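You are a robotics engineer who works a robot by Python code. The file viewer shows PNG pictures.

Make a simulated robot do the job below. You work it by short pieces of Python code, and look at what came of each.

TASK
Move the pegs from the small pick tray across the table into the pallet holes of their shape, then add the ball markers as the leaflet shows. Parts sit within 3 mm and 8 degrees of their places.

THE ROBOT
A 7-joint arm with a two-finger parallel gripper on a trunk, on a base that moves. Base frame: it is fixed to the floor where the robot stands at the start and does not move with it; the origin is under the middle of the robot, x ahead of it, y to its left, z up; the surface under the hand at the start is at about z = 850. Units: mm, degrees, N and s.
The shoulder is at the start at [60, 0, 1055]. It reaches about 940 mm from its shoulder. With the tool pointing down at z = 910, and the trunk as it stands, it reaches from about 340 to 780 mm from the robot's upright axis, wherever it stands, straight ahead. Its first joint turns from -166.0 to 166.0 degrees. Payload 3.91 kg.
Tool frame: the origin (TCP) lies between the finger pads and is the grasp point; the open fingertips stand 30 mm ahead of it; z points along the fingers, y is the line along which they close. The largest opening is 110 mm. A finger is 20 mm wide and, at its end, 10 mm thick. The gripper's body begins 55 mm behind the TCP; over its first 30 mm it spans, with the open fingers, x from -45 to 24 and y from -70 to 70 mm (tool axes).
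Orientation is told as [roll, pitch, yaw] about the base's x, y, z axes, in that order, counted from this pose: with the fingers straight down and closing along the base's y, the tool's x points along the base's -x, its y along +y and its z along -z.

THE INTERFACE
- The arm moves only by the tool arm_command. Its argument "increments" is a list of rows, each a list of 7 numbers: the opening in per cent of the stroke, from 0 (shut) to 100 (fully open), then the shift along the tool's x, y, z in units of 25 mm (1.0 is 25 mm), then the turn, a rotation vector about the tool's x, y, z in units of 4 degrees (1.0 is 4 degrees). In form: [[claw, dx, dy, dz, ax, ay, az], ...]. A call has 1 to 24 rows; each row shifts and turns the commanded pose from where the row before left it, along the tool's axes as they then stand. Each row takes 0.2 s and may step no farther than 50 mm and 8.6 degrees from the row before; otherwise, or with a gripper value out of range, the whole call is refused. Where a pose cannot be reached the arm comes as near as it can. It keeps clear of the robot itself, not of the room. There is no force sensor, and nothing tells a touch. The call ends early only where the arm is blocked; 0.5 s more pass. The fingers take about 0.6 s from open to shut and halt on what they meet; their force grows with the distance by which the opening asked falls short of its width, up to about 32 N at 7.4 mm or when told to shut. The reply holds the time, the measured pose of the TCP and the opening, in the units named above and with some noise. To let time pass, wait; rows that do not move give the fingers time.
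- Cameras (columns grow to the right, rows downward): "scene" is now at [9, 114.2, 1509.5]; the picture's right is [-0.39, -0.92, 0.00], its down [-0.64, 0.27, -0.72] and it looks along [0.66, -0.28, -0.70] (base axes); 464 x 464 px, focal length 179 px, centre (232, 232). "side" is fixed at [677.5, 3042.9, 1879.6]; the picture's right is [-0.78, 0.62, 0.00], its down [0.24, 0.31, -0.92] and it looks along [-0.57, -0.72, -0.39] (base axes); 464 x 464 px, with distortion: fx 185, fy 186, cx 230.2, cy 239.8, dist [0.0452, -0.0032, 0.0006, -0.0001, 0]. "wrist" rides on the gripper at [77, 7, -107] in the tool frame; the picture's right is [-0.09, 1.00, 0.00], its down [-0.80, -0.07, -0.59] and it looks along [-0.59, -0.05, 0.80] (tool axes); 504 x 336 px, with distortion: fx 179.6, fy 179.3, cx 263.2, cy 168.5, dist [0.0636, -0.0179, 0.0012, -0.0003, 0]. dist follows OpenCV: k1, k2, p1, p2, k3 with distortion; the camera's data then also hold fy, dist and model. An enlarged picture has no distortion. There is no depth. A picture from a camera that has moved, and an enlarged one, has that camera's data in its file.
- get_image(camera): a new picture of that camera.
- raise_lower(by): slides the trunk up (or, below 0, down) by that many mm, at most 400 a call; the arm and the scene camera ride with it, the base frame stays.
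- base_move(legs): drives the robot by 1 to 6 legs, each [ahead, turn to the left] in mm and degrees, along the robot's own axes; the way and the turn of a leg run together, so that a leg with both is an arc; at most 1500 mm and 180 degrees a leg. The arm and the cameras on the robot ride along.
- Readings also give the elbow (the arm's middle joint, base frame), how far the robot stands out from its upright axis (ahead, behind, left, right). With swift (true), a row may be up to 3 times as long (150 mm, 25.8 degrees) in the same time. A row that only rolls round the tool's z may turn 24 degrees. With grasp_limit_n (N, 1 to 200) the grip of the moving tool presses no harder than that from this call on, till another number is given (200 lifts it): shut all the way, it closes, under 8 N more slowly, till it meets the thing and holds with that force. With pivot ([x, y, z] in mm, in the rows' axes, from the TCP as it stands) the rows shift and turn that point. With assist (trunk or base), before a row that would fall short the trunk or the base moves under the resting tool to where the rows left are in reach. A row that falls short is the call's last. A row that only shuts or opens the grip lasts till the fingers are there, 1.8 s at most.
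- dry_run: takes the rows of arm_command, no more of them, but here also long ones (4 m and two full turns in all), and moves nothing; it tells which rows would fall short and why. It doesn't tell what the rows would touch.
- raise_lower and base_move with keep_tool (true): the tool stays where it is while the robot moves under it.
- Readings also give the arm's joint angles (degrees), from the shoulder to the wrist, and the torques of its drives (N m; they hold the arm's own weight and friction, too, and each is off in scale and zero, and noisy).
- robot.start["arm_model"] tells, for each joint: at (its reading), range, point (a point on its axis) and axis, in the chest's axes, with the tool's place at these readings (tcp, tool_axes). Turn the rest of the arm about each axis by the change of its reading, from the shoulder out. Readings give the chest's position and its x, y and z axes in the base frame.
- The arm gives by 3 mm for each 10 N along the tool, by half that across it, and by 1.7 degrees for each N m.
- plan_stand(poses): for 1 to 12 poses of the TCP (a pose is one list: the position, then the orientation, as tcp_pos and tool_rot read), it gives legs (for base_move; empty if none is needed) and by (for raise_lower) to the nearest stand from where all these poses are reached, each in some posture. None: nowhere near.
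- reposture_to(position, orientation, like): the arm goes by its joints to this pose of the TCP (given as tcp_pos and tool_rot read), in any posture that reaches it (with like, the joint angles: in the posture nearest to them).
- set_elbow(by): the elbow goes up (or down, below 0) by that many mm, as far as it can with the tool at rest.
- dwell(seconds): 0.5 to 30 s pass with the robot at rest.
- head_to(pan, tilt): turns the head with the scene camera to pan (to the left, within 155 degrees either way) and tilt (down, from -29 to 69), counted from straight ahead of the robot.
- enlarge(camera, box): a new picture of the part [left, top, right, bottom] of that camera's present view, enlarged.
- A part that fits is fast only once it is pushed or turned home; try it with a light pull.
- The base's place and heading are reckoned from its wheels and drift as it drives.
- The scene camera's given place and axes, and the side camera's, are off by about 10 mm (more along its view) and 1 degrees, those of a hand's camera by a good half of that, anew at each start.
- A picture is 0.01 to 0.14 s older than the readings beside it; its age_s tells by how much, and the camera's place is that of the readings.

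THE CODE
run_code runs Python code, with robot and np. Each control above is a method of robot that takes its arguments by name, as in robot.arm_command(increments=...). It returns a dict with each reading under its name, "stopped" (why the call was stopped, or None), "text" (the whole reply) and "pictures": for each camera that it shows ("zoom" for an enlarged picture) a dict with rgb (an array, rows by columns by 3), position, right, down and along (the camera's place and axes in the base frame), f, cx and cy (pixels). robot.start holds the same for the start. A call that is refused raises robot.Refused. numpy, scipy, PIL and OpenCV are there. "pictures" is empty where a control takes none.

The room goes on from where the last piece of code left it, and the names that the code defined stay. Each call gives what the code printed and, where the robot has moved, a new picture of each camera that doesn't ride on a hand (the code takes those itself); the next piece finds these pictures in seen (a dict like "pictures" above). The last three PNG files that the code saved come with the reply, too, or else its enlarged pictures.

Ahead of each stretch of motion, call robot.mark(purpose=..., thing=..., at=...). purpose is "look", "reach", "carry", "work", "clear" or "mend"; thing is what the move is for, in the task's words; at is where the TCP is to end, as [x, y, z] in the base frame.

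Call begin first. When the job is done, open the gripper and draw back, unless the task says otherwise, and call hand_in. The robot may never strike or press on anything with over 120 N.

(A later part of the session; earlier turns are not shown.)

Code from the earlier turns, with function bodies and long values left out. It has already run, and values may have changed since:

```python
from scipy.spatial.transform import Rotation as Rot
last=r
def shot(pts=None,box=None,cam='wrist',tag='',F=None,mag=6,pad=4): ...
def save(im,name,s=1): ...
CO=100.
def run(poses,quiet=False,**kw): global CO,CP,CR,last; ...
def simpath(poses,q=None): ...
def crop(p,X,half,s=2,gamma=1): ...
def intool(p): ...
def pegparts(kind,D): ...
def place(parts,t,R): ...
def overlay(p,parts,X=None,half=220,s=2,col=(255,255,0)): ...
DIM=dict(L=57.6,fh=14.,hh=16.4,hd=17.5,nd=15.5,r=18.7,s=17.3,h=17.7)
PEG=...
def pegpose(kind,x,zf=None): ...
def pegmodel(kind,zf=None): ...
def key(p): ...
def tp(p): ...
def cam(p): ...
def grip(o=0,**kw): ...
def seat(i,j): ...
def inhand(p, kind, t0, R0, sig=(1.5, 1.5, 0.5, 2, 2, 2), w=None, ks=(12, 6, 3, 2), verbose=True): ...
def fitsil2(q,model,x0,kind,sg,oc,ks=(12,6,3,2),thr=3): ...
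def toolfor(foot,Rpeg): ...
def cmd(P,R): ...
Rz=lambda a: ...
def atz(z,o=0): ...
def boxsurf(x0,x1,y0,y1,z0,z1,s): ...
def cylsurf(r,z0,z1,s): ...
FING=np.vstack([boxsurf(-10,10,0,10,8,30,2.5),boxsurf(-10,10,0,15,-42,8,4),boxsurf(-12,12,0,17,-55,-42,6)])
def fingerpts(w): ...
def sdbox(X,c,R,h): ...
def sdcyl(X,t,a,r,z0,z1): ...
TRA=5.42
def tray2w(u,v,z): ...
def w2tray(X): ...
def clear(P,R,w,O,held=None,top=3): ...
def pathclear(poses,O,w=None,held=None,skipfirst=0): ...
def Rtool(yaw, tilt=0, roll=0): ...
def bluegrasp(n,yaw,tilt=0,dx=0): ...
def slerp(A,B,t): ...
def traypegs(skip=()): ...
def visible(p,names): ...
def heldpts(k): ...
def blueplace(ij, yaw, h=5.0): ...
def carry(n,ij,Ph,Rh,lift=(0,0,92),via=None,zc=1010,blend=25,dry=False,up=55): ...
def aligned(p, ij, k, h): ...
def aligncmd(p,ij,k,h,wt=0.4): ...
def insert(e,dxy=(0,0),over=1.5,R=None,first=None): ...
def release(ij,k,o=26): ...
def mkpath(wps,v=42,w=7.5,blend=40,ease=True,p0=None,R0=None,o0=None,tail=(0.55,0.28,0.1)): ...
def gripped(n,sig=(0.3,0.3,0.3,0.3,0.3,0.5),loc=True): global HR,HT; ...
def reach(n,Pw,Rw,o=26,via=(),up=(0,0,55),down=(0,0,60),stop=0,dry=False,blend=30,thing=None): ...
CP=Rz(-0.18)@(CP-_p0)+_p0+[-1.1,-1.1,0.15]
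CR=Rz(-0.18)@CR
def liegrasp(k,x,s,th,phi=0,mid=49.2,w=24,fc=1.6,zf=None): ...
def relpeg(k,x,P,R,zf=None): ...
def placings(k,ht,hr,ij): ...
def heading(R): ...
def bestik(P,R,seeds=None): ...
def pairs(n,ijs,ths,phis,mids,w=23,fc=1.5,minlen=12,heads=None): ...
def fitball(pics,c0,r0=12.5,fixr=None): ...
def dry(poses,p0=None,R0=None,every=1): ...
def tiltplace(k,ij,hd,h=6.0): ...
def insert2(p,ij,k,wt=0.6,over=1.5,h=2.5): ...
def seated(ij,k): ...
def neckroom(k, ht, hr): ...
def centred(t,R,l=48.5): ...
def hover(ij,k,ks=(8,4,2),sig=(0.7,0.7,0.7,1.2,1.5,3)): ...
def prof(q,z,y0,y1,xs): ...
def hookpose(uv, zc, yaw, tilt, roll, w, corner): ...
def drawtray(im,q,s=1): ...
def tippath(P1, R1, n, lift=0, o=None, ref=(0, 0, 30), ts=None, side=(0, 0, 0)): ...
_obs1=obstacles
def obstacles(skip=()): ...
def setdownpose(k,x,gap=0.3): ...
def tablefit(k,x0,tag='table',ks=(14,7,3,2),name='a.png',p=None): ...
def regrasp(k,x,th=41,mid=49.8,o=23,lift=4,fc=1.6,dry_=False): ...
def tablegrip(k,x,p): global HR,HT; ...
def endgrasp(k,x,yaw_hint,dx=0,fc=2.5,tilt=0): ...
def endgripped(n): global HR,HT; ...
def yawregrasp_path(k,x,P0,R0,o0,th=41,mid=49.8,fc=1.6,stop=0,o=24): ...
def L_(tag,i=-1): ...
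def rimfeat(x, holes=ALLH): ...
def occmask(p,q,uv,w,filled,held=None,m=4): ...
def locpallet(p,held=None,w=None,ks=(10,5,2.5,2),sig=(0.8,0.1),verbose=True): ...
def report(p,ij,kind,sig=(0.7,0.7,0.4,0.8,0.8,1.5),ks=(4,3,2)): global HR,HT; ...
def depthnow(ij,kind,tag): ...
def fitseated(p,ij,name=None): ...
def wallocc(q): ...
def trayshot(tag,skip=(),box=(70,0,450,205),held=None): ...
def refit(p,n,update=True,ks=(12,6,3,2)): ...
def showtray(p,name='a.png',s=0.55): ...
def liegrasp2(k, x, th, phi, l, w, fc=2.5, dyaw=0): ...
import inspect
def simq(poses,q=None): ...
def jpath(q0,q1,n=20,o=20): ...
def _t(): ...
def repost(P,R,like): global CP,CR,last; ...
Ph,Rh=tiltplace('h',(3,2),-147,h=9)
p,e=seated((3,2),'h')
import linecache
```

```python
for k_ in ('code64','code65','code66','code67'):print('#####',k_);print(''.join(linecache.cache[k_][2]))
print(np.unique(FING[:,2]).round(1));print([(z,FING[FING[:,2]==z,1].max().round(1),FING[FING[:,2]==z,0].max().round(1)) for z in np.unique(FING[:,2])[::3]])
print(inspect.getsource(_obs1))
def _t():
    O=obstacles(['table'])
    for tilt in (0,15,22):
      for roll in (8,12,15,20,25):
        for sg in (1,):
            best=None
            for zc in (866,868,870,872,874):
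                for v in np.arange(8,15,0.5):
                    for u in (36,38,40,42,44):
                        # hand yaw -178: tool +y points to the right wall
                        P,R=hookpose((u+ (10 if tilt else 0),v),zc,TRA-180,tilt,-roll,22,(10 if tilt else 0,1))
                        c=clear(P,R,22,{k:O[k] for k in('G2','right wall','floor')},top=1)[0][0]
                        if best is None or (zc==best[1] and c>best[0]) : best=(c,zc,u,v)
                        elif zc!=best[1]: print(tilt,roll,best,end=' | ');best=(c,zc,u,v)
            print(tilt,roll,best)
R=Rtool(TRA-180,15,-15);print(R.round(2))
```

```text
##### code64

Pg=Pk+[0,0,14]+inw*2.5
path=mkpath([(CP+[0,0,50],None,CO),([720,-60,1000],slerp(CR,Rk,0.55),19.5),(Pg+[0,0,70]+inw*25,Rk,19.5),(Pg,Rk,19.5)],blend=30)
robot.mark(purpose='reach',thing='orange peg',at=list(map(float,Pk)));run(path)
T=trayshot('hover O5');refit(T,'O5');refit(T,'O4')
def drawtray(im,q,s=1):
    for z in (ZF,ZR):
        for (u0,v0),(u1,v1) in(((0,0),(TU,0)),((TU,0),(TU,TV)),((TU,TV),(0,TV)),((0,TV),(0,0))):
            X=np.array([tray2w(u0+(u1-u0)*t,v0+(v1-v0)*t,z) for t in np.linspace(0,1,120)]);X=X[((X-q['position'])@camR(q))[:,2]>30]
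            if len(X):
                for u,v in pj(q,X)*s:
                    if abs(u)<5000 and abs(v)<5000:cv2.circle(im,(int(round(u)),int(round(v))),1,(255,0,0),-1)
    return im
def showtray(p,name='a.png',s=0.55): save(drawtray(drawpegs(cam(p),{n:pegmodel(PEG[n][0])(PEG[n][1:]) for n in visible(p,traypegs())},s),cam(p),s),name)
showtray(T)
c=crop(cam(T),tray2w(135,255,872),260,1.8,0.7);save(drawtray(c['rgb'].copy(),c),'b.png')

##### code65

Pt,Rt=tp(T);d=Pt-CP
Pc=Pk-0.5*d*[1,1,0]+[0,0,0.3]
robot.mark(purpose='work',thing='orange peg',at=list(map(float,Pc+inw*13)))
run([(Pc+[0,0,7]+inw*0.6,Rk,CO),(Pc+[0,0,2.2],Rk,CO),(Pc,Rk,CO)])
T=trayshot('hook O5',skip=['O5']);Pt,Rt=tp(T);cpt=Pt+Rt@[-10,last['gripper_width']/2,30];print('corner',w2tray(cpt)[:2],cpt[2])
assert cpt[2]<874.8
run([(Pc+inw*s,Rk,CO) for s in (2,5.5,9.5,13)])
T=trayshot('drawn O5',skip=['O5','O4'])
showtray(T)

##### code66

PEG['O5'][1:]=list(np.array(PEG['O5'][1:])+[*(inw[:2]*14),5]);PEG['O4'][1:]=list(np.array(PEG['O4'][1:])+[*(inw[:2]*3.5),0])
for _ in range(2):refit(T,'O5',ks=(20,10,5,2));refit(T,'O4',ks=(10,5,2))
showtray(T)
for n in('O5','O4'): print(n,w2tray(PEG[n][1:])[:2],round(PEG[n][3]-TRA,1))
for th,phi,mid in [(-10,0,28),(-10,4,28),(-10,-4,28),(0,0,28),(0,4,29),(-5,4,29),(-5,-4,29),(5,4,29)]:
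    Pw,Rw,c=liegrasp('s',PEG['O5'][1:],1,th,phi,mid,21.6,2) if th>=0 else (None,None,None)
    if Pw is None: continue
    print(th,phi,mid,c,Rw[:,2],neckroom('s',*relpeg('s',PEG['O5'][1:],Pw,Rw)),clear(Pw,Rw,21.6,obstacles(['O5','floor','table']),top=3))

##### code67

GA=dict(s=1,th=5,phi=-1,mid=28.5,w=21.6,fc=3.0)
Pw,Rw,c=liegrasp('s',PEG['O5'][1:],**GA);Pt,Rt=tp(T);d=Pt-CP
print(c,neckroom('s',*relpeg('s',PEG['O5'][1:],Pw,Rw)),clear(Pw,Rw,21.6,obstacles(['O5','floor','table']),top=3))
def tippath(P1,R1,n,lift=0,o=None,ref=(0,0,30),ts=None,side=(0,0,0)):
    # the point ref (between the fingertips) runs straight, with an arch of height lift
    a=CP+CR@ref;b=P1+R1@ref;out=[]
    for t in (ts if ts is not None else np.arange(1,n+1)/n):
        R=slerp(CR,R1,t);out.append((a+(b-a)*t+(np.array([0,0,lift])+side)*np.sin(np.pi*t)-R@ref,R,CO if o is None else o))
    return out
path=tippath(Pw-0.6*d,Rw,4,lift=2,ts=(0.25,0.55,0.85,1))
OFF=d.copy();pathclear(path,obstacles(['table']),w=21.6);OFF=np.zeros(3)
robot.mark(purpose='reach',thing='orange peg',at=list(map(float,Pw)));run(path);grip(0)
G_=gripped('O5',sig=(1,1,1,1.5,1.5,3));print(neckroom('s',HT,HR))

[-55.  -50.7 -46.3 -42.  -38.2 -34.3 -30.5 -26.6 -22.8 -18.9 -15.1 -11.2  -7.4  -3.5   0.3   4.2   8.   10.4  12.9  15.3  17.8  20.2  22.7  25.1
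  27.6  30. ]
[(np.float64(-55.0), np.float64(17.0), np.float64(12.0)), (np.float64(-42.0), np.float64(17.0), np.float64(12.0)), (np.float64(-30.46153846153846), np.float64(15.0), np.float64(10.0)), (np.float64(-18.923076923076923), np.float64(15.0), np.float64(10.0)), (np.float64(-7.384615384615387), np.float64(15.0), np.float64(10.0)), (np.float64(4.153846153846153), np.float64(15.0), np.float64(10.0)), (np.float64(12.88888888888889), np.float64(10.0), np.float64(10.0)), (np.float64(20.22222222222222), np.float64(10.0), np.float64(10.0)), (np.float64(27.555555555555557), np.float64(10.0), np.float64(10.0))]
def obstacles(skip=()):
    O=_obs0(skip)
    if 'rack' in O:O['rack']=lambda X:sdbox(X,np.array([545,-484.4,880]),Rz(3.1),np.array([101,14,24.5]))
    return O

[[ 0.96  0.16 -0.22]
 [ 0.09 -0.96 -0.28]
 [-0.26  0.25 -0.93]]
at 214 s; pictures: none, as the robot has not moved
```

```python
G2_0=list(PEG['G2'])
def _t():
    Op=obstacles([(1,3),'G2']);Ot=obstacles(['G2','floor','table'])
    # placing side
    x=G2_0[1:]
    for th in (26,28,30,32,34,36,38):
        row=[]
        for phi in (-20,-10,0,10,20):
            P,R,c=liegrasp('h',x,1,th,phi,49.8,23,1.5);ht,hr=relpeg('h',x,P,R)
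            b=max(((clear(Pp,Rp,24,Op,top=1)[0],heading(Rp)) for Pp,Rp,_ in placings('h',ht,hr,(1,3))),key=lambda a:a[0][0])
            row.append((phi,float(c[0]),float(c[1]),b[0][0],b[0][2],b[1]))
        print(th,row)
    for v in (30,45,60,75,85):
        X=tray2w(14,v,0);x=[X[0],X[1],TRA]
        for th in (28,30,33,36):
            row=[]
            for phi in (-20,-10,0,10,20):
                P,R,c=liegrasp('h',x,1,th,phi,49.8,23,1.5);b=clear(P,R,23,Ot,top=1)[0];row.append((phi,b[0],b[2][:4]))
            print(v,th,row)
_t()
```

```text
26 [(-20, -4.8, 0.2, -0.7, (0, 3), -47), (-10, -0.7, 9.5, 0.0, 'rack', -97), (0, 3.4, 18.8, 4.8, 'rack', -87), (10, -0.7, 9.5, 0.0, 'rack', -77), (20, -4.8, 0.2, -0.7, (2, 3), -127)]
28 [(-20, -5.2, 0.2, -0.7, (0, 3), -47), (-10, -1.1, 9.0, 1.6, 'rack', -97), (0, 3.1, 17.9, 6.9, 'rack', -87), (10, -1.1, 9.0, 1.5, 'rack', -77), (20, -5.2, 0.2, -0.7, (2, 3), -127)]
30 [(-20, -5.7, 0.2, 2.0, 'rack', -107), (-10, -1.4, 8.7, 4.3, 'rack', -97), (0, 2.8, 17.1, 9.6, 'rack', -87), (10, -1.4, 8.7, 4.2, 'rack', -77), (20, -5.7, 0.2, 2.0, 'rack', -67)]
32 [(-20, -6.2, 0.2, 5.6, 'rack', -107), (-10, -1.8, 8.3, 7.5, 'rack', -97), (0, 2.5, 16.5, 12.3, 'rack', -87), (10, -1.8, 8.3, 7.4, 'rack', -77), (20, -6.2, 0.2, 5.6, 'rack', -67)]
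34 [(-20, -6.7, 0.2, 8.0, (2, 3), -107), (-10, -2.2, 8.1, 10.7, 'rack', -97), (0, 2.2, 16.0, 14.7, 'rack', -87), (10, -2.2, 8.1, 10.7, 'rack', -77), (20, -6.7, 0.2, 8.0, (0, 3), -67)]
36 [(-20, -7.2, 0.2, 8.1, (2, 3), -107), (-10, -2.6, 7.9, 11.6, (2, 3), -97), (0, 1.9, 15.6, 14.5, (0, 3), -87), (10, -2.6, 7.9, 11.6, (0, 3), -77), (20, -7.2, 0.2, 8.1, (0, 3), -67)]
38 [(-20, -7.7, 0.2, 8.2, (2, 3), -107), (-10, -3.1, 7.7, 11.6, (2, 3), -97), (0, 1.6, 15.3, 14.4, (0, 3), -87), (10, -3.1, 7.7, 11.6, (0, 3), -77), (20, -7.7, 0.2, 8.2, (0, 3), -67)]
30 28 [(-20, 9.8, 'righ'), (-10, 6.6, 'righ'), (0, 1.5, 'righ'), (10, -5.7, 'righ'), (20, -7.5, 'righ')]
30 30 [(-20, 9.8, 'righ'), (-10, 6.6, 'righ'), (0, 1.5, 'righ'), (10, -5.7, 'righ'), (20, -7.5, 'righ')]
30 33 [(-20, 9.8, 'righ'), (-10, 6.5, 'righ'), (0, 0.3, 'righ'), (10, -6.2, 'righ'), (20, -7.5, 'righ')]
30 36 [(-20, 9.8, 'righ'), (-10, 6.3, 'righ'), (0, -2.8, 'righ'), (10, -7.3, 'righ'), (20, -7.5, 'righ')]
45 28 [(-20, 20.0, 'far '), (-10, 17.6, 'righ'), (0, 5.1, 'righ'), (10, -0.2, 'righ'), (20, -4.1, 'righ')]
45 30 [(-20, 17.5, 'far '), (-10, 15.7, 'righ'), (0, 3.3, 'righ'), (10, -2.1, 'righ'), (20, -4.5, 'righ')]
45 33 [(-20, 14.5, 'far '), (-10, 12.8, 'righ'), (0, 0.3, 'righ'), (10, -4.0, 'righ'), (20, -5.6, 'righ')]
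45 36 [(-20, 11.1, 'far '), (-10, 9.7, 'righ'), (0, -2.8, 'righ'), (10, -4.8, 'righ'), (20, -6.6, 'righ')]
60 28 [(-20, 20.0, 'far '), (-10, 22.8, 'righ'), (0, 5.5, 'righ'), (10, -2.3, 'righ'), (20, -7.0, 'righ')]
60 30 [(-20, 17.5, 'far '), (-10, 20.6, 'far '), (0, 3.8, 'righ'), (10, -4.1, 'righ'), (20, -6.5, 'righ')]
60 33 [(-20, 14.5, 'far '), (-10, 17.2, 'far '), (0, 2.0, 'righ'), (10, -7.0, 'righ'), (20, -7.0, 'righ')]
60 36 [(-20, 11.1, 'far '), (-10, 13.3, 'far '), (0, 2.0, 'righ'), (10, -7.0, 'righ'), (20, -6.7, 'righ')]
75 28 [(-20, 20.0, 'far '), (-10, 23.4, 'far '), (0, 17.8, 'righ'), (10, 6.2, 'righ'), (20, -4.8, 'righ')]
75 30 [(-20, 17.5, 'far '), (-10, 20.6, 'far '), (0, 17.3, 'righ'), (10, 6.2, 'righ'), (20, -5.0, 'righ')]
75 33 [(-20, 14.5, 'far '), (-10, 17.2, 'far '), (0, 17.0, 'righ'), (10, 6.2, 'righ'), (20, -5.1, 'righ')]
75 36 [(-20, 11.1, 'far '), (-10, 13.3, 'far '), (0, 14.1, 'far '), (10, 6.2, 'righ'), (20, -5.0, 'righ')]
85 28 [(-20, 20.0, 'far '), (-10, 23.4, 'far '), (0, 24.6, 'far '), (10, 16.0, 'righ'), (20, 2.8, 'righ')]
85 30 [(-20, 17.5, 'far '), (-10, 20.6, 'far '), (0, 21.5, 'far '), (10, 16.0, 'righ'), (20, 2.7, 'righ')]
85 33 [(-20, 14.5, 'far '), (-10, 17.2, 'far '), (0, 17.7, 'far '), (10, 16.0, 'righ'), (20, 2.8, 'righ')]
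85 36 [(-20, 11.1, 'far '), (-10, 13.3, 'far '), (0, 14.1, 'far '), (10, 12.6, 'far '), (20, 2.7, 'righ')]
at 214 s; pictures: none, as the robot has not moved
```

```python
O=obstacles(['table'])
for zc in (873,872,871):
  for tilt,roll in ((15,-15),(20,-15),(20,-18)):
    Pk,Rk=hookpose((46,10.9),zc,TRA-180,tilt,roll,22,(10,1));print(zc,tilt,roll,clear(Pk,Rk,22,O,top=5))
Pk,Rk=hookpose((46,10.9),872,TRA-180,18,-16,22,(10,1))
inw=Rz(TRA)@[0,1,0]
Pg=Pk+[0,0,14]+inw*2.5
path=mkpath([(CP+[0,0,65],None,CO),([600,-200,1010],slerp(CR,Rk,0.5),20),(Pg+[0,0,78]+inw*22,Rk,20),(Pg,Rk,20)],blend=30)
qh=simpath(path);pathclear(path,obstacles());print(len(path));dry(path,every=2)
simpath([(Pk,Rk,20),(Pk+inw*25,Rk,20)],qh)
```

```text
873 15 -15 [(0.5, 'finger', 'G2'), (1.2, 'finger', 'right wall'), (5.7, 'finger', 'floor'), (24.5, 'finger', 'near wall'), (32.0, 'body', 'right wall')]
873 20 -15 [(0.5, 'finger', 'G2'), (1.2, 'finger', 'right wall'), (5.9, 'finger', 'floor'), (24.4, 'finger', 'near wall'), (28.7, 'body', 'right wall')]
873 20 -18 [(0.5, 'finger', 'G2'), (1.4, 'finger', 'right wall'), (4.4, 'finger', 'floor'), (23.8, 'finger', 'near wall'), (30.0, 'body', 'far wall')]
872 15 -15 [(-0.1, 'finger', 'G2'), (1.2, 'finger', 'right wall'), (4.7, 'finger', 'floor'), (24.5, 'finger', 'near wall'), (31.1, 'body', 'right wall')]
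872 20 -15 [(-0.1, 'finger', 'G2'), (1.2, 'finger', 'right wall'), (4.9, 'finger', 'floor'), (24.4, 'finger', 'near wall'), (27.7, 'body', 'right wall')]
872 20 -18 [(-0.1, 'finger', 'G2'), (1.4, 'finger', 'right wall'), (3.4, 'finger', 'floor'), (23.8, 'finger', 'near wall'), (29.0, 'body', 'far wall')]
871 15 -15 [(-0.5, 'finger', 'G2'), (1.2, 'finger', 'right wall'), (3.7, 'finger', 'floor'), (24.5, 'finger', 'near wall'), (30.1, 'body', 'right wall')]
871 20 -15 [(-0.5, 'finger', 'G2'), (1.2, 'finger', 'right wall'), (3.9, 'finger', 'floor'), (24.4, 'finger', 'near wall'), (26.7, 'body', 'right wall')]
871 20 -18 [(-0.5, 'finger', 'G2'), (1.4, 'finger', 'right wall'), (2.4, 'finger', 'floor'), (23.8, 'finger', 'near wall'), (28.0, 'body', 'far wall')]
sim: leaflet clearance [140.  72.  62. 150.] ikerr 0.0 q end [-33.  56. -41.  94.  19.  58. 162.] limit margin [ 95.  62. 103.  17.  87.  37.  10.]
path clearance [((3.5, 1), ('finger', (3, 2))), ((3.8, 18), ('finger', 'right wall')), ((10.4, 18), ('finger', 'G2')), ((10.7, 0), ('finger', (3, 3))), ((13.7, 0), ('finger', 'pallet')), ((18.3, 18), ('finger', 'floor'))]
19
dry: every row is in reach
sim: leaflet clearance [132.  64. 142. 253.] ikerr 0.0 q end [-35.  57. -40.  93.  20.  58. 164.] limit margin [129.  61. 107.  54. 144.  57.   8.]
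at 214 s; pictures: scene, side
```

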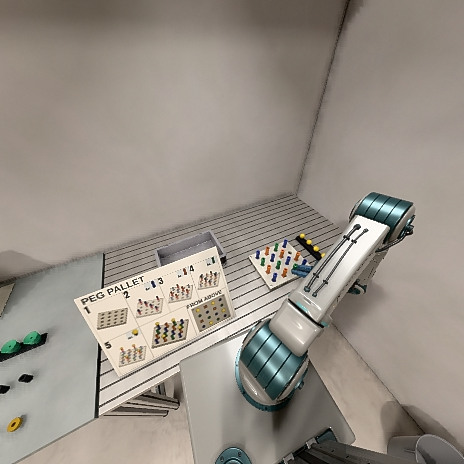

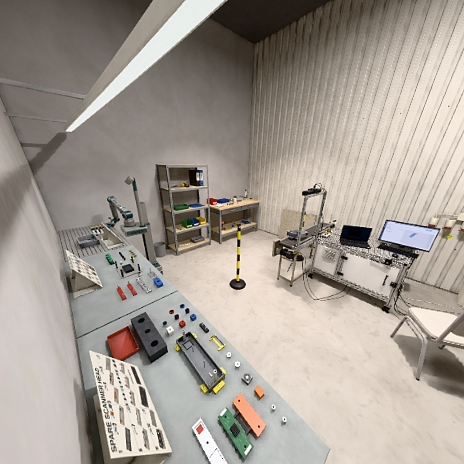

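```python
path=mkpath([(CP+[0,0,65],None,CO),([625,-205,1010],slerp(CR,Rk,0.52),20),(Pg+[0,0,78]+inw*22,Rk,20),(Pg,Rk,20)],blend=30)
qh=simpath(path);pathclear(path,obstacles())
robot.mark(purpose='reach',thing='green peg',at=list(map(float,Pk)));run(path)
T=trayshot('hover G2');refit(T,'G2')
Pt,Rt=tp(T);cpt=Pt+Rt@[10,last['gripper_width']/2,30];print('corner',w2tray(cpt)[:2],cpt[2])
showtray(T)
c=crop(cam(T),tray2w(45,15,872),260,1.8,0.7);save(drawtray(c['rgb'].copy(),c),'b.png')
```

```text
sim: leaflet clearance [139.  71.  74. 166.] ikerr 0.0 q end [-34.  56. -41.  94.  19.  58. 161.] limit margin [ 95.  62. 102.  19.  87.  37.  10.]
path clearance [((3.7, 0), ('finger', (3, 2))), ((3.8, 18), ('finger', 'right wall')), ((10.4, 18), ('finger', 'G2')), ((10.7, 0), ('finger', (3, 3))), ((13.7, 0), ('finger', 'pallet')), ((18.3, 18), ('finger', 'floor'))]
t 218.5 tcp [684.0, -7.1, 913.4] err [-1.12 -1.   -0.23] [-0.11  0.19  0.21] w 22.0 q [-34.  56. -42.  94.  20.  58. 160.] chest 1125.1 stop None
localize [ 0.81 -0.81 -0.4  -0.01 -0.07 -0.01] n 123 inl 0.7 med 0.53 | tool-cmd [-1.06 -0.84  0.79] [-0.01  0.09 -0.08]
refit G2 [-0.01 -0.04  0.04] 0.61 0.64
corner [44.8  12.66] 886.7876742588041
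at 219 s; pictures: scene, side, a.png, b.png
```

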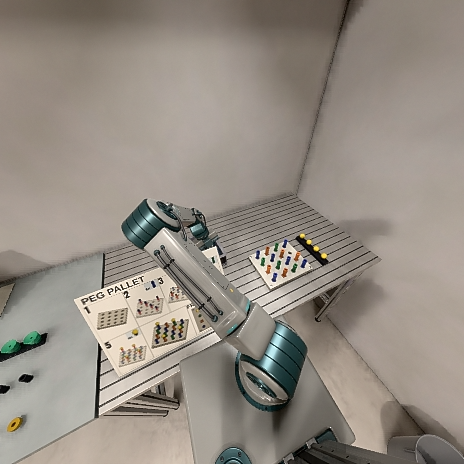

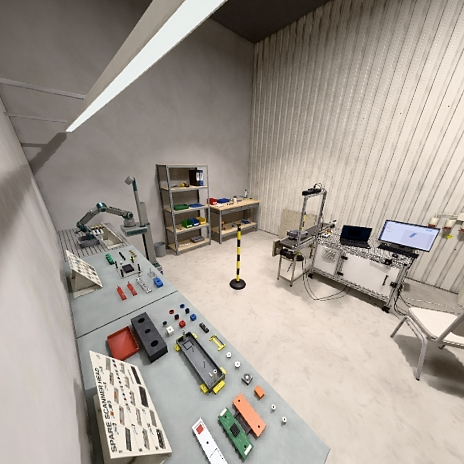

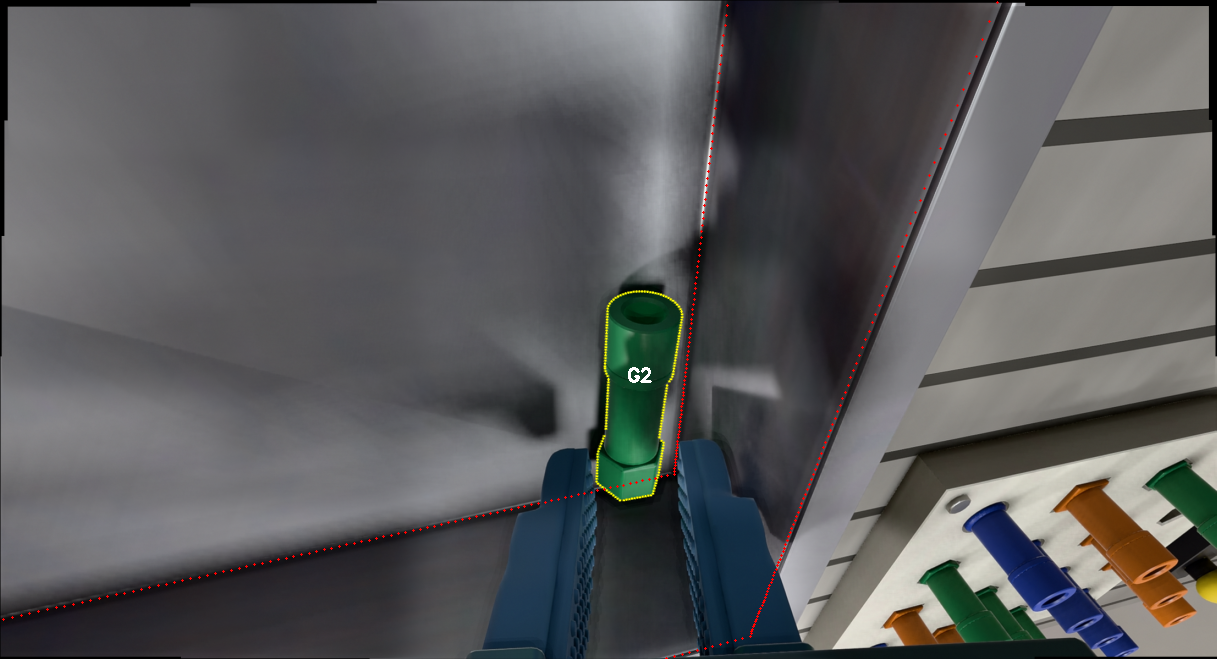

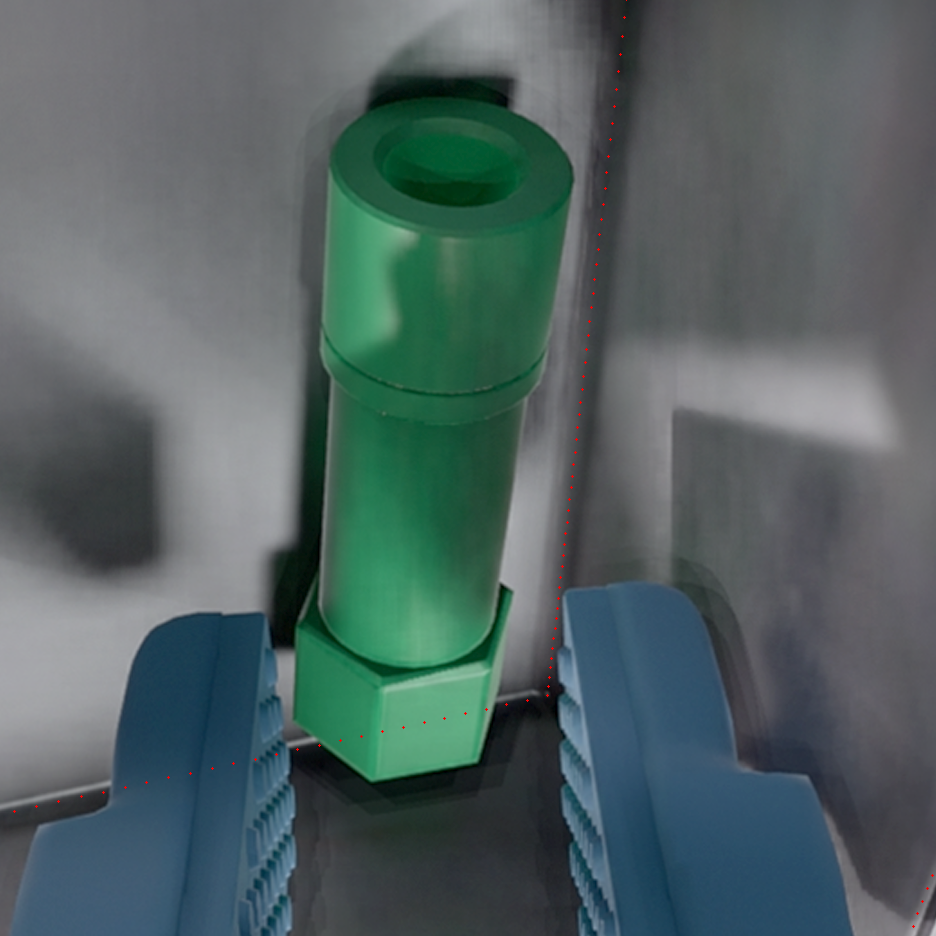

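```python
Pt,Rt=tp(T);d=Pt-CP
Pc=Pk-0.6*d*[1,1,0]+[0,0,-0.2]
cn=np.array([10,11,30.])
def drawpose(s,S=52,yaw=10):
    R=Rz(yaw*s/S)@Rk;return Pc+Rk@cn+inw*s-R@cn,R,CO
down_=[(Pc+[0,0,7]+inw*0.6,Rk,CO),(Pc+[0,0,2.2],Rk,CO),(Pc,Rk,CO)]
draw_=[drawpose(s) for s in (2.5,8,16,25,34,42,48,52)]
qh=simpath(down_+draw_)
def _t():
    Ot=obstacles(['G2','floor','table'])
    print(clear(*draw_[-1][:2],22,obstacles(['G2','table']),top=4))
    for hd in (0,10,20,30):
        a=np.radians(hd);X=tray2w(46-32.5*np.cos(a),17.6+52-32.5*np.sin(a),0);x=[X[0],X[1],TRA+hd]
        for th in (31,34):
            P,R,c=liegrasp('h',x,1,th,0,49.8,25,1.5);print(hd,th,clear(P,R,25,Ot,top=2),[np.round(v) for v in simq([(P,R,20)],qh)])
_t()
```

```text
sim: leaflet clearance [130.  56. 130. 245.] ikerr 0.0 q end [-39.  56. -40.  96.  18.  54. 159.] limit margin [125.  60. 106.  51. 143.  57.  11.]
[(4.1, 'finger', 'floor'), (19.9, 'finger', 'near wall'), (25.5, 'body', 'near wall'), (36.5, 'body', 'far wall')]
0 31 [(11.8, 'body', 'right wall'), (19.9, 'body', 'far wall')] [array([-22.,  65., -33.,  73.,  26.,  82., 161.]), array([ 79.,  67., 201., 309.]), np.float64(0.0), np.float64(11.0)]
0 34 [(11.6, 'body', 'right wall'), (16.0, 'body', 'far wall')] [array([-22.,  67., -33.,  70.,  26.,  86., 161.]), array([ 68.,  62., 205., 315.]), np.float64(0.0), np.float64(11.0)]
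10 31 [(17.7, 'body', 'far wall'), (25.5, 'body', 'right wall')] [array([-24.,  65., -33.,  74.,  22.,  80., 155.]), array([ 82.,  67., 200., 308.]), np.float64(0.0), np.float64(17.0)]
10 34 [(13.6, 'body', 'far wall'), (25.3, 'body', 'right wall')] [array([-24.,  67., -33.,  71.,  21.,  84., 155.]), array([ 71.,  61., 204., 314.]), np.float64(0.0), np.float64(17.0)]
20 31 [(12.8, 'body', 'far wall'), (37.2, 'body', 'right wall')] [array([-27.,  64., -32.,  75.,  18.,  77., 149.]), array([ 88.,  66., 197., 303.]), np.float64(0.0), np.float64(23.0)]
20 34 [(8.3, 'body', 'far wall'), (37.4, 'body', 'right wall')] [array([-26.,  66., -32.,  72.,  17.,  81., 149.]), array([ 77.,  61., 202., 309.]), np.float64(0.0), np.float64(23.0)]
30 31 [(4.5, 'body', 'far wall'), (38.3, 'finger', 'near wall')] [array([-29.,  63., -32.,  78.,  14.,  73., 143.]), array([ 96.,  65., 191., 294.]), np.float64(0.0), np.float64(29.0)]
30 34 [(0.5, 'body', 'far wall'), (38.0, 'finger', 'near wall')] [array([-29.,  65., -32.,  75.,  13.,  77., 144.]), array([ 86.,  60., 197., 300.]), np.float64(0.0), np.float64(28.0)]
at 219 s; pictures: none, as the robot has not moved
```

```python
draw_=[drawpose(s,50,4) for s in (2.5,8,16,25,34,42,47,50)]
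robot.mark(purpose='work',thing='green peg',at=list(map(float,draw_[-1][0])))
run(down_)
T=trayshot('hook G2',skip=['G2']);Pt,Rt=tp(T);cpt=Pt+Rt@[10,last['gripper_width']/2,30];print('corner',w2tray(cpt)[:2],cpt[2])
assert cpt[2]<873.8
run(draw_)
T=trayshot('drawn G2',skip=['G2'])
PEG['G2'][1:]=list(np.array(PEG['G2'][1:])+[*(inw[:2]*47),6])
showtray(T)
```

```text
t 219.6 tcp [686.1, -8.0, 898.2] err [ 0.11  0.09 -1.23] [ 0.01 -0.1  -0.02] w 22.0 q [-33.  58. -41.  94.  21.  57. 160.] chest 1125.1 stop None
no features; tool-cmd [-0.27 -0.41 -0.2 ]
corner [46.36 10.95] 871.6046397209382
t 221.7 tcp [680.6, 42.6, 898.6] err [ 0.62  1.19 -0.83] [-0.19 -0.03 -0.26] w 22.0 q [-40.  59. -43.  94.  23.  58. 160.] chest 1124.8 stop None
no features; tool-cmd [ 0.37  0.16 -0.23]
at 222 s; pictures: scene, side, a.png
```

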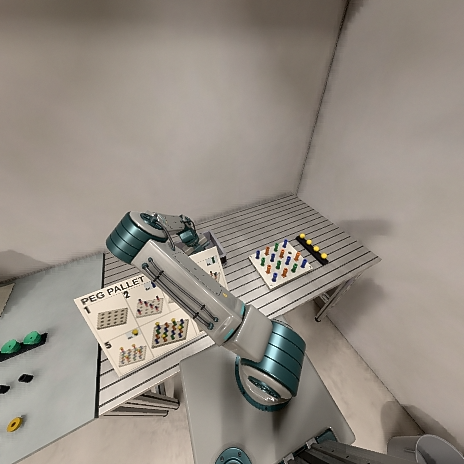

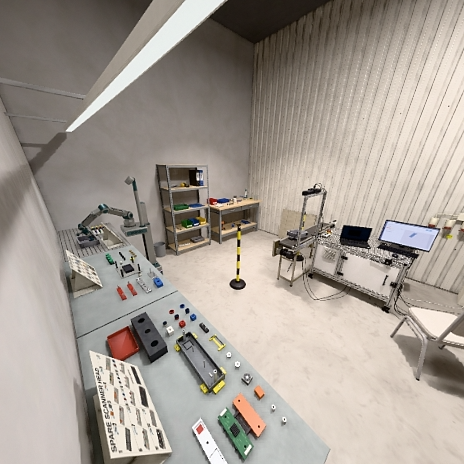

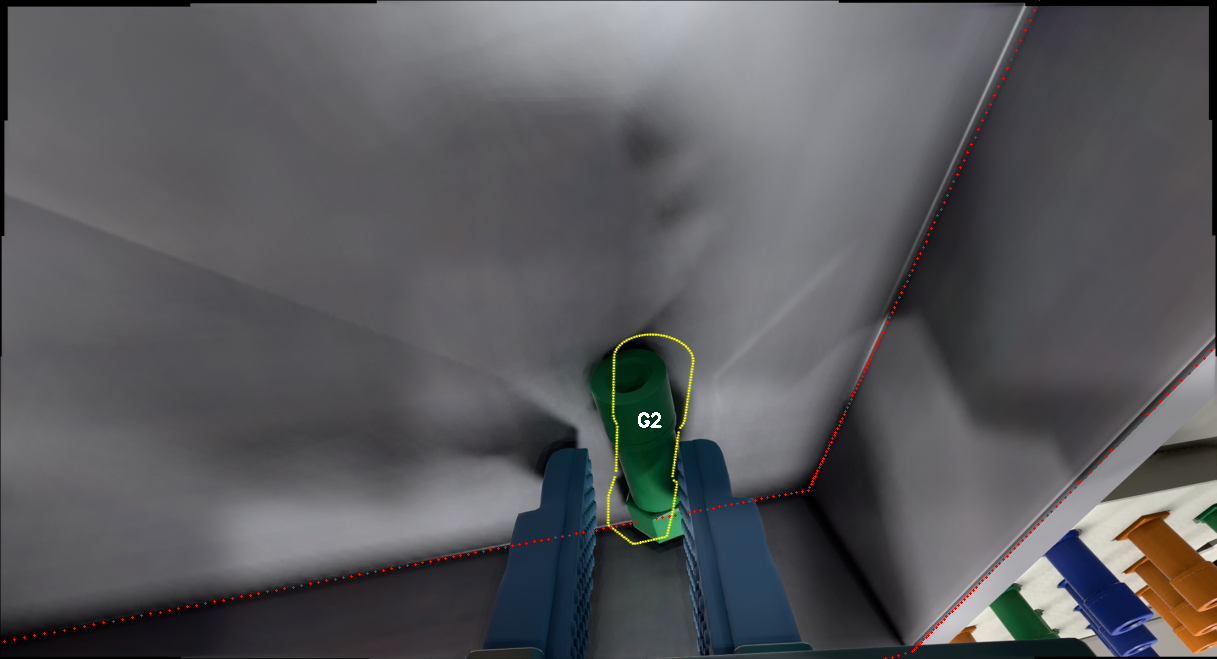

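```python
PEG['G2'][1:]=list(np.array(PEG['G2'][1:])+[-2,-5,12])
for _ in range(3):refit(T,'G2',ks=(24,12,6,3,2))
t,R=pegpose('h',PEG['G2'][1:]);print(w2tray(t),w2tray(t+R[:,2]*57.5),PEG['G2'][3]-TRA)
save(overlay(cam(T),pegmodel('h')(PEG['G2'][1:]),half=260,s=1.7),'a.png')
def _t():
    Ot=obstacles(['G2','floor','table']);Op=obstacles([(1,3),'G2']);x=PEG['G2'][1:]
    for th in (28,30,32,34):
        P,R,c=liegrasp('h',x,1,th,0,49.8,25,1.5);ht,hr=relpeg('h',x,P,R)
        b=max(((clear(Pp,Rp,24,Op,top=1)[0],heading(Rp)) for Pp,Rp,_ in placings('h',ht,hr,(1,3))),key=lambda a:a[0][0])
        print(th,c,clear(P,R,25,Ot,top=2),b,[np.round(v) for v in simq([(P,R,20)])])
_t()
```

```text
refit G2 [ 1.51 -4.04  3.01] 0.68 0.47
refit G2 [ 0.   -0.    0.01] 0.67 0.47
refit G2 [ 0. -0.  0.] 0.67 0.47
[11.97 57.61  0.  ] [66.75 75.1   0.  ] 17.70538245892478
28 (np.float64(3.1), np.float64(17.9)) [(17.1, 'body', 'far wall'), (32.9, 'body', 'right wall')] ((6.9, 'body', 'rack'), -87) [array([-28.,  63., -35.,  79.,  22.,  74., 147.]), array([ 96.,  68., 189., 295.]), np.float64(0.0), np.float64(25.0)]
30 (np.float64(2.8), np.float64(17.1)) [(14.0, 'body', 'far wall'), (32.9, 'body', 'right wall')] ((9.6, 'body', 'rack'), -87) [array([-28.,  64., -35.,  77.,  22.,  76., 148.]), array([ 89.,  65., 193., 299.]), np.float64(0.0), np.float64(24.0)]
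32 (np.float64(2.5), np.float64(16.5)) [(10.8, 'body', 'far wall'), (32.9, 'body', 'right wall')] ((12.3, 'body', 'rack'), -87) [array([-28.,  65., -35.,  75.,  21.,  79., 148.]), array([ 81.,  62., 197., 304.]), np.float64(0.0), np.float64(24.0)]
34 (np.float64(2.2), np.float64(16.0)) [(8.0, 'body', 'far wall'), (32.9, 'body', 'right wall')] ((14.7, 'body', 'rack'), -87) [array([-27.,  67., -35.,  73.,  20.,  81., 149.]), array([ 74.,  58., 200., 308.]), np.float64(0.0), np.float64(23.0)]
at 222 s; pictures: a.png
```

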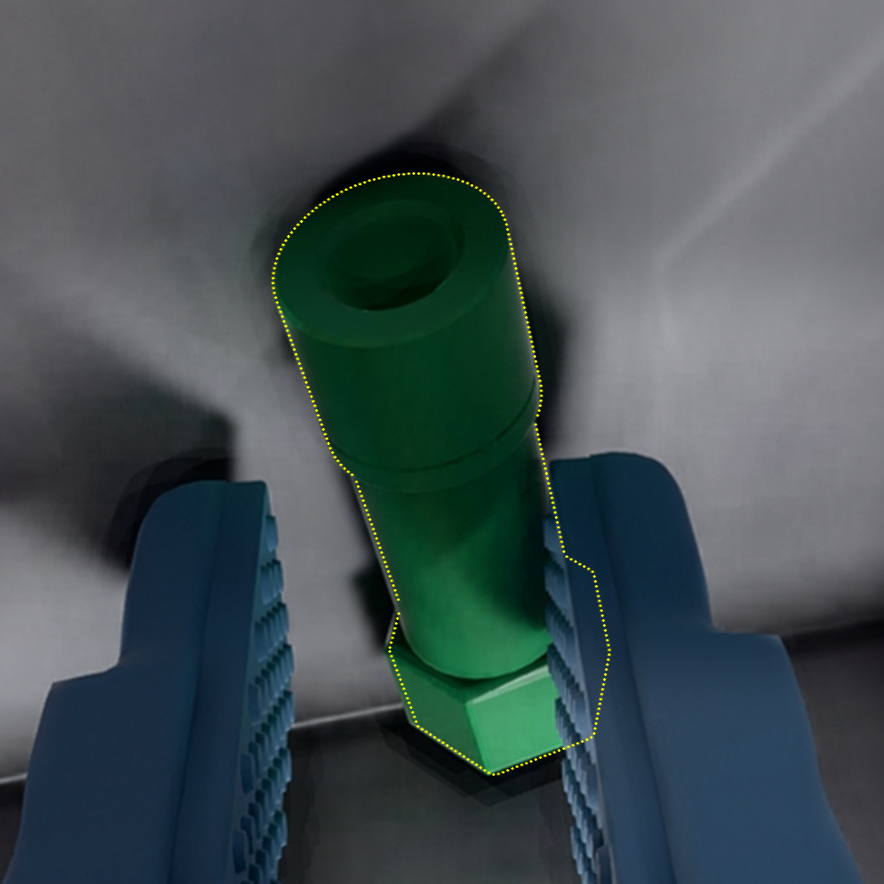

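```python
Pw,Rw,c=liegrasp('h',PEG['G2'][1:],1,31,0,49.8,26,1.6)
print(np.degrees(Rot.from_matrix(CR.T@Rw).magnitude()),Pw-CP)
for lf,side in ((2,(0,0,0)),(4,(0,0,0)),(3,(0,-1.5,0))):
    path=tippath(Pw,Rw,5,lift=lf,ts=(0.12,0.38,0.66,0.9,1),o=24,side=side)
    O=obstacles(['table']);print([clear(a[0],a[1],26.4,O,top=2) for a in path])
simpath(path)
```

```text
20.680004697745463 [26.1  -1.54 -7.62]
[[(2.3, 'finger', 'G2'), (3.9, 'finger', 'floor')], [(2.1, 'finger', 'G2'), (4.4, 'finger', 'floor')], [(2.6, 'finger', 'G2'), (3.8, 'finger', 'floor')], [(2.3, 'finger', 'floor'), (3.7, 'finger', 'G2')], [(1.6, 'finger', 'floor'), (4.3, 'finger', 'G2')]]
[[(2.7, 'finger', 'G2'), (4.6, 'finger', 'floor')], [(2.5, 'finger', 'G2'), (6.3, 'finger', 'floor')], [(2.9, 'finger', 'G2'), (5.6, 'finger', 'floor')], [(3.0, 'finger', 'floor'), (3.7, 'finger', 'G2')], [(1.6, 'finger', 'floor'), (4.3, 'finger', 'G2')]]
[[(2.9, 'finger', 'G2'), (4.3, 'finger', 'floor')], [(3.5, 'finger', 'G2'), (5.4, 'finger', 'floor')], [(4.0, 'finger', 'G2'), (4.7, 'finger', 'floor')], [(2.6, 'finger', 'floor'), (4.1, 'finger', 'G2')], [(1.6, 'finger', 'floor'), (4.3, 'finger', 'G2')]]
sim: leaflet clearance [ 85.  59. 145. 256.] ikerr 0.0 q end [-28.  65. -36.  76.  22.  78. 148.] limit margin [125.  53. 105.  55. 141.  37.  14.]
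at 222 s; pictures: none, as the robot has not moved
```

```python
robot.mark(purpose='reach',thing='green peg',at=list(map(float,Pw)));run(path)
T=trayshot('at G2',skip=['G2'],box=(90,0,430,205));refit(T,'G2')
Pt,Rt=tp(T);ht,hr=relpeg('h',PEG['G2'][1:],Pt,Rt);print(ht,hr[:,2],ht+hr[:,2]*49)
save(overlay(cam(T),pegmodel('h')(PEG['G2'][1:]),half=300,s=1.4),'b.png')
hc=ht+hr[:,2]*49
if abs(hc[1])<2 and abs(hr[1,2])<0.06:
    grip(0);G_=gripped('G2',sig=(0.6,0.6,0.6,1,1,2.5),loc=False) if False else None
    g=shot(box=[200,80,330,205],tag='grip G2');HT,HR=inhand(g,'h',*centred(ht,hr),sig=(0.6,0.6,0.6,1,1,2.5),ks=(10,5,3,2))
    save(overlay(intool(g),place(pegparts('h',DIM),HT,HR),half=220,s=1.8),'a.png')
    Ph,Rh=tiltplace('h',(1,3),-87,h=7)
    path=carry('G2',(1,3),Ph,Rh,lift=(0,0,92),via=[([700,-150,1020],0.4)],up=70,dry=True);dry(path,every=2)
```

```text
t 223.1 tcp [705.8, 41.1, 891.3] err [-0.28  1.22 -0.51] [-0.24  0.33 -0.07] w 26.3 q [-28.  65. -36.  76.  22.  78. 148.] chest 1124.8 stop None
no features; tool-cmd [-0.01  0.49 -0.65]
refit G2 [-0.3  -0.04 -0.44] 0.65 0.69
[-40.29   0.44  51.26] [ 0.85  0.01 -0.52] [ 1.59  0.72 25.82]
t 223.6 tcp [705.5, 41.5, 891.4] err [-0.58  1.62 -0.41] [ 0.04  0.13 -0.18] w 17.1 q [-28.  65. -36.  76.  22.  78. 148.] chest 1124.8 stop None
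inhand d [ 0.42 -0.01 -0.12  0.77 -0.46  2.3 ] 0.62 0.54 foot [-40.79   0.75  50.63] axis [ 85.85  -1.78 -51.24]
heading -88 seated clearance [(10.7, 'body', 'rack'), (13.6, 'finger', (2, 3))]
sim: leaflet clearance [ 97.  74. 135. 225.] ikerr 0.0 q end [ 52.  71.  -9.  55.  35. 109.  24.] limit margin [112.  47. 109.  53. 127.   3.  24.]
path clearance [((9.9, 19), ('peg', 'pallet')), ((16.6, 2), ('peg', 'near wall')), ((18.4, 19), ('finger', (2, 3))), ((18.8, 19), ('finger', (0, 3))), ((26.8, 17), ('peg', (0, 3))), ((26.8, 17), ('peg', (2, 3)))]
21
dry: every row is in reach
at 224 s; pictures: scene, side, b.png, a.png
```

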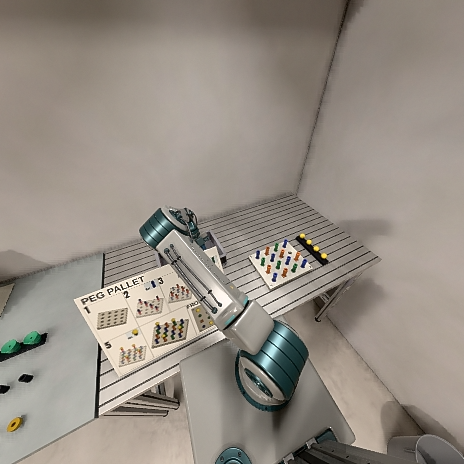

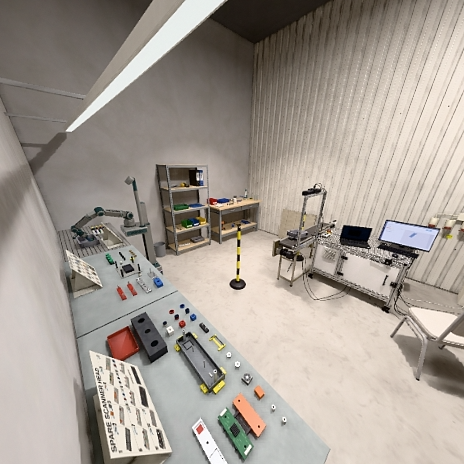

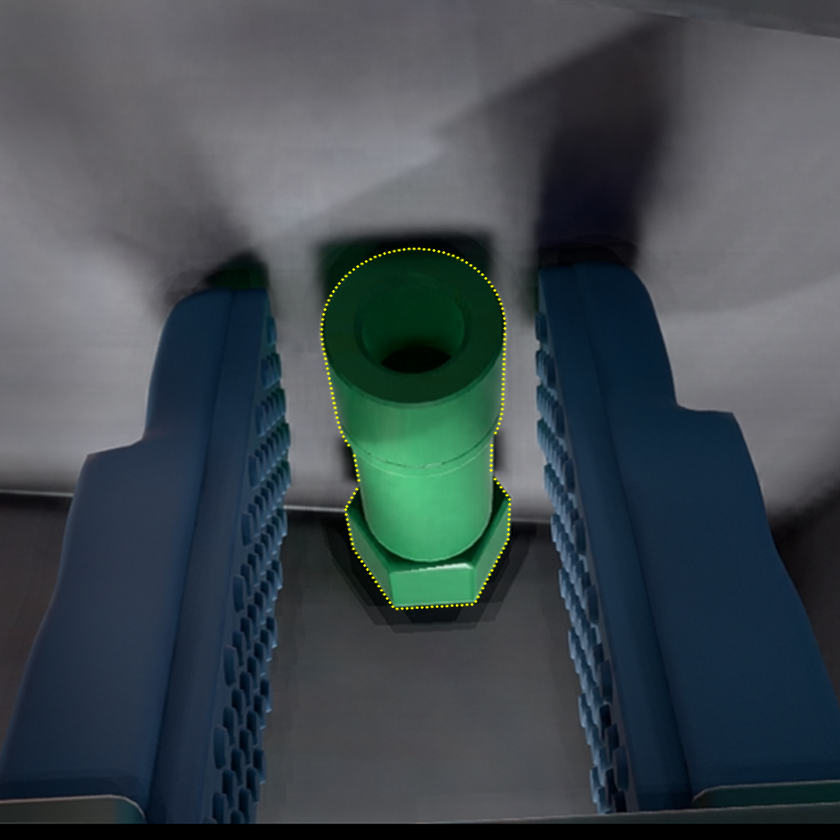

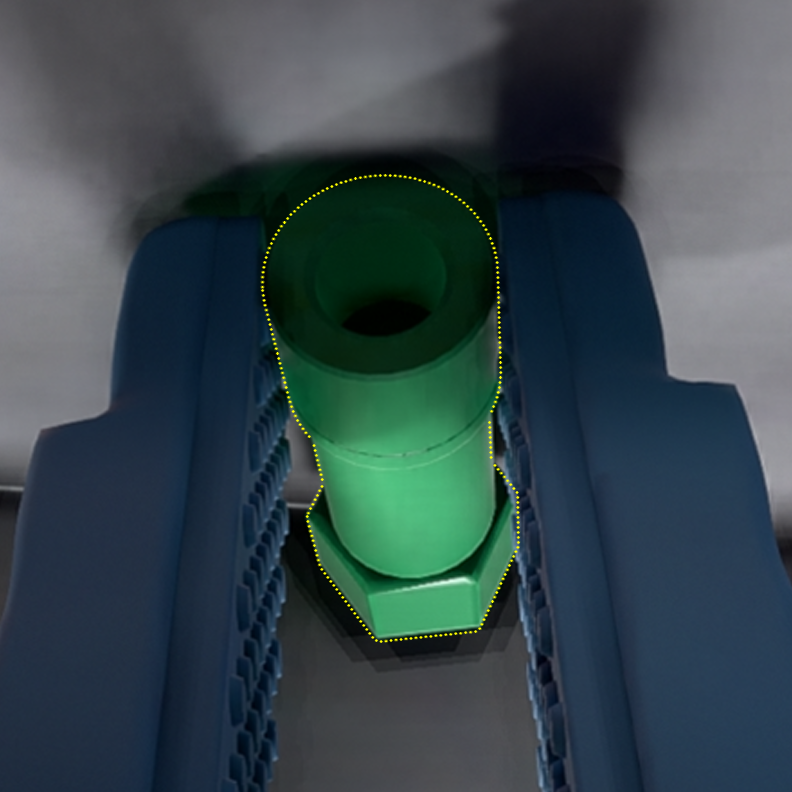

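```python
carry('G2',(1,3),Ph,Rh,lift=(6,0,92),via=[([700,-170,1012],0.4)],up=60)
p,e,Rp,yw=hover((1,3),'h',ks=(8,4,2),sig=(0.6,0.5,0.5,1,1.2,2.5))
```

```text
sim: leaflet clearance [ 96.  74. 141. 231.] ikerr 0.0 q end [ 52.  71.  -9.  55.  35. 109.  25.] limit margin [112.  47. 109.  53. 128.   4.  24.]
path clearance [((9.8, 19), ('peg', 'pallet')), ((18.2, 14), ('peg', (0, 2))), ((18.4, 19), ('finger', (2, 3))), ((18.8, 19), ('finger', (0, 3))), ((19.3, 2), ('peg', 'near wall')), ((25.3, 12), ('peg', (0, 1)))]
21
t 228.3 tcp [563.9, -386.5, 938.9] err [ 2.19  0.61 -0.03] [0.05 0.26 0.08] w 16.9 q [ 52.  71.  -8.  55.  34. 109.  25.] chest 1124.8 stop None
locpallet [-0.5   0.33 -0.04  0.04  0.01 -0.01] n 358 inl 0.94 med 0.26 | tool-cmd [ 1.2  -0.08  0.55] [0.09 0.27 0.03]
inhand d [-0.23  0.09 -0.14  0.02  0.71  0.45] 0.61 0.25 foot [-40.48   0.82  51.42] axis [ 85.21  -1.75 -52.31]
foot - hole [0.96 0.85 7.45] lean deg [ 0.3 -0.8] yaw 0.47
at 228 s; pictures: scene, side, b.png
```

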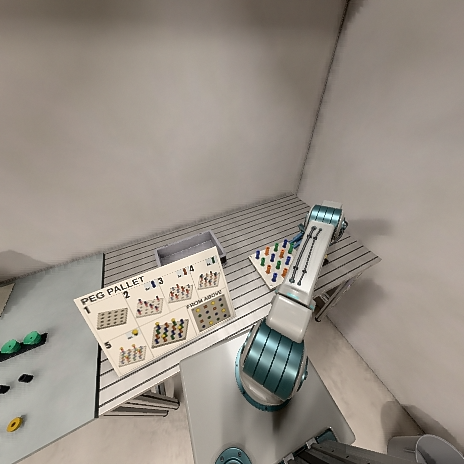

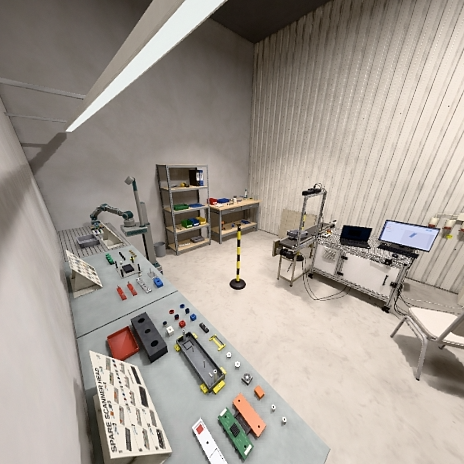

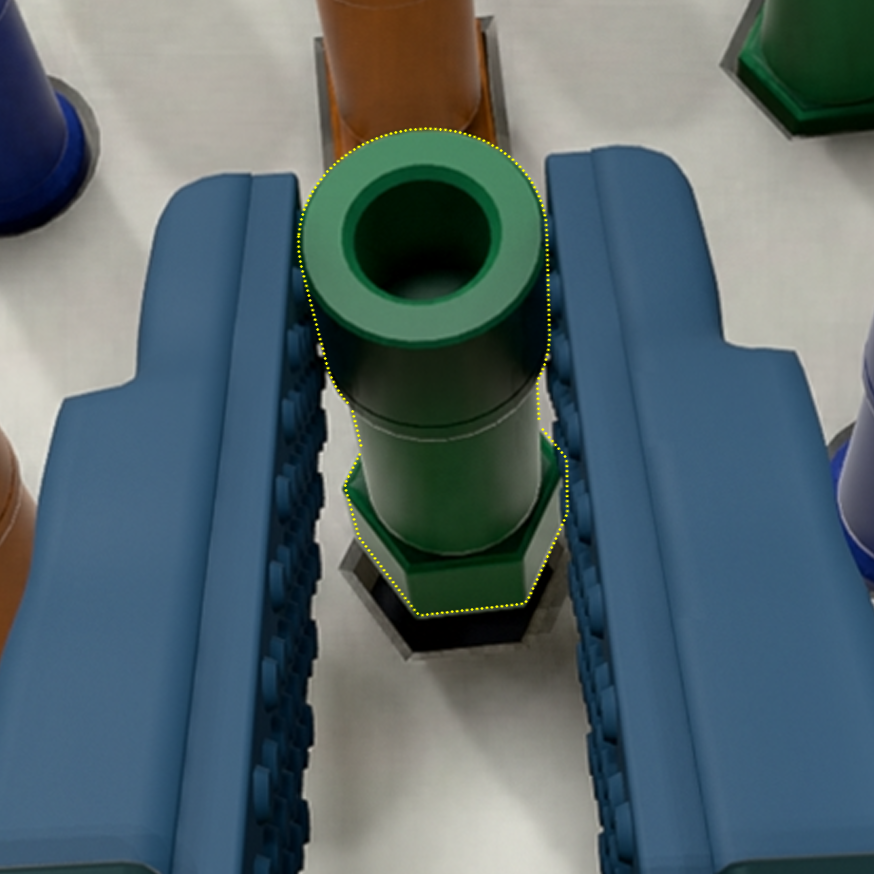

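```python
insert2(p,(1,3),'h',over=1.2,h=3.0)
p,e=seated((1,3),'h')
print(fitseated(p,(1,3)))
```

```text
t 229.6 tcp [560.9, -387.6, 923.4] err [ 0.17 -0.46  3.28] [ 0.45  0.15 -0.03] w 16.9 q [ 52.  72.  -8.  55.  34. 108.  24.] chest 1125.0 stop None
locpallet [ 0.1   1.2  -0.31 -0.05  0.04  0.05] n 324 inl 0.97 med 0.21 | tool-cmd [ 0.74 -0.02  2.  ] [0.46 0.21 0.05]
in foot - hole (if not slipped) [  0.07   0.42 -10.08] [0.48, -21.13, 0.14, -6.14, 0.03, -0.14, 0.02]
(array([ 0.59,  0.02,  0.01, -1.25]), 0.56, 0.36)
at 230 s; pictures: scene, side, b.png
```

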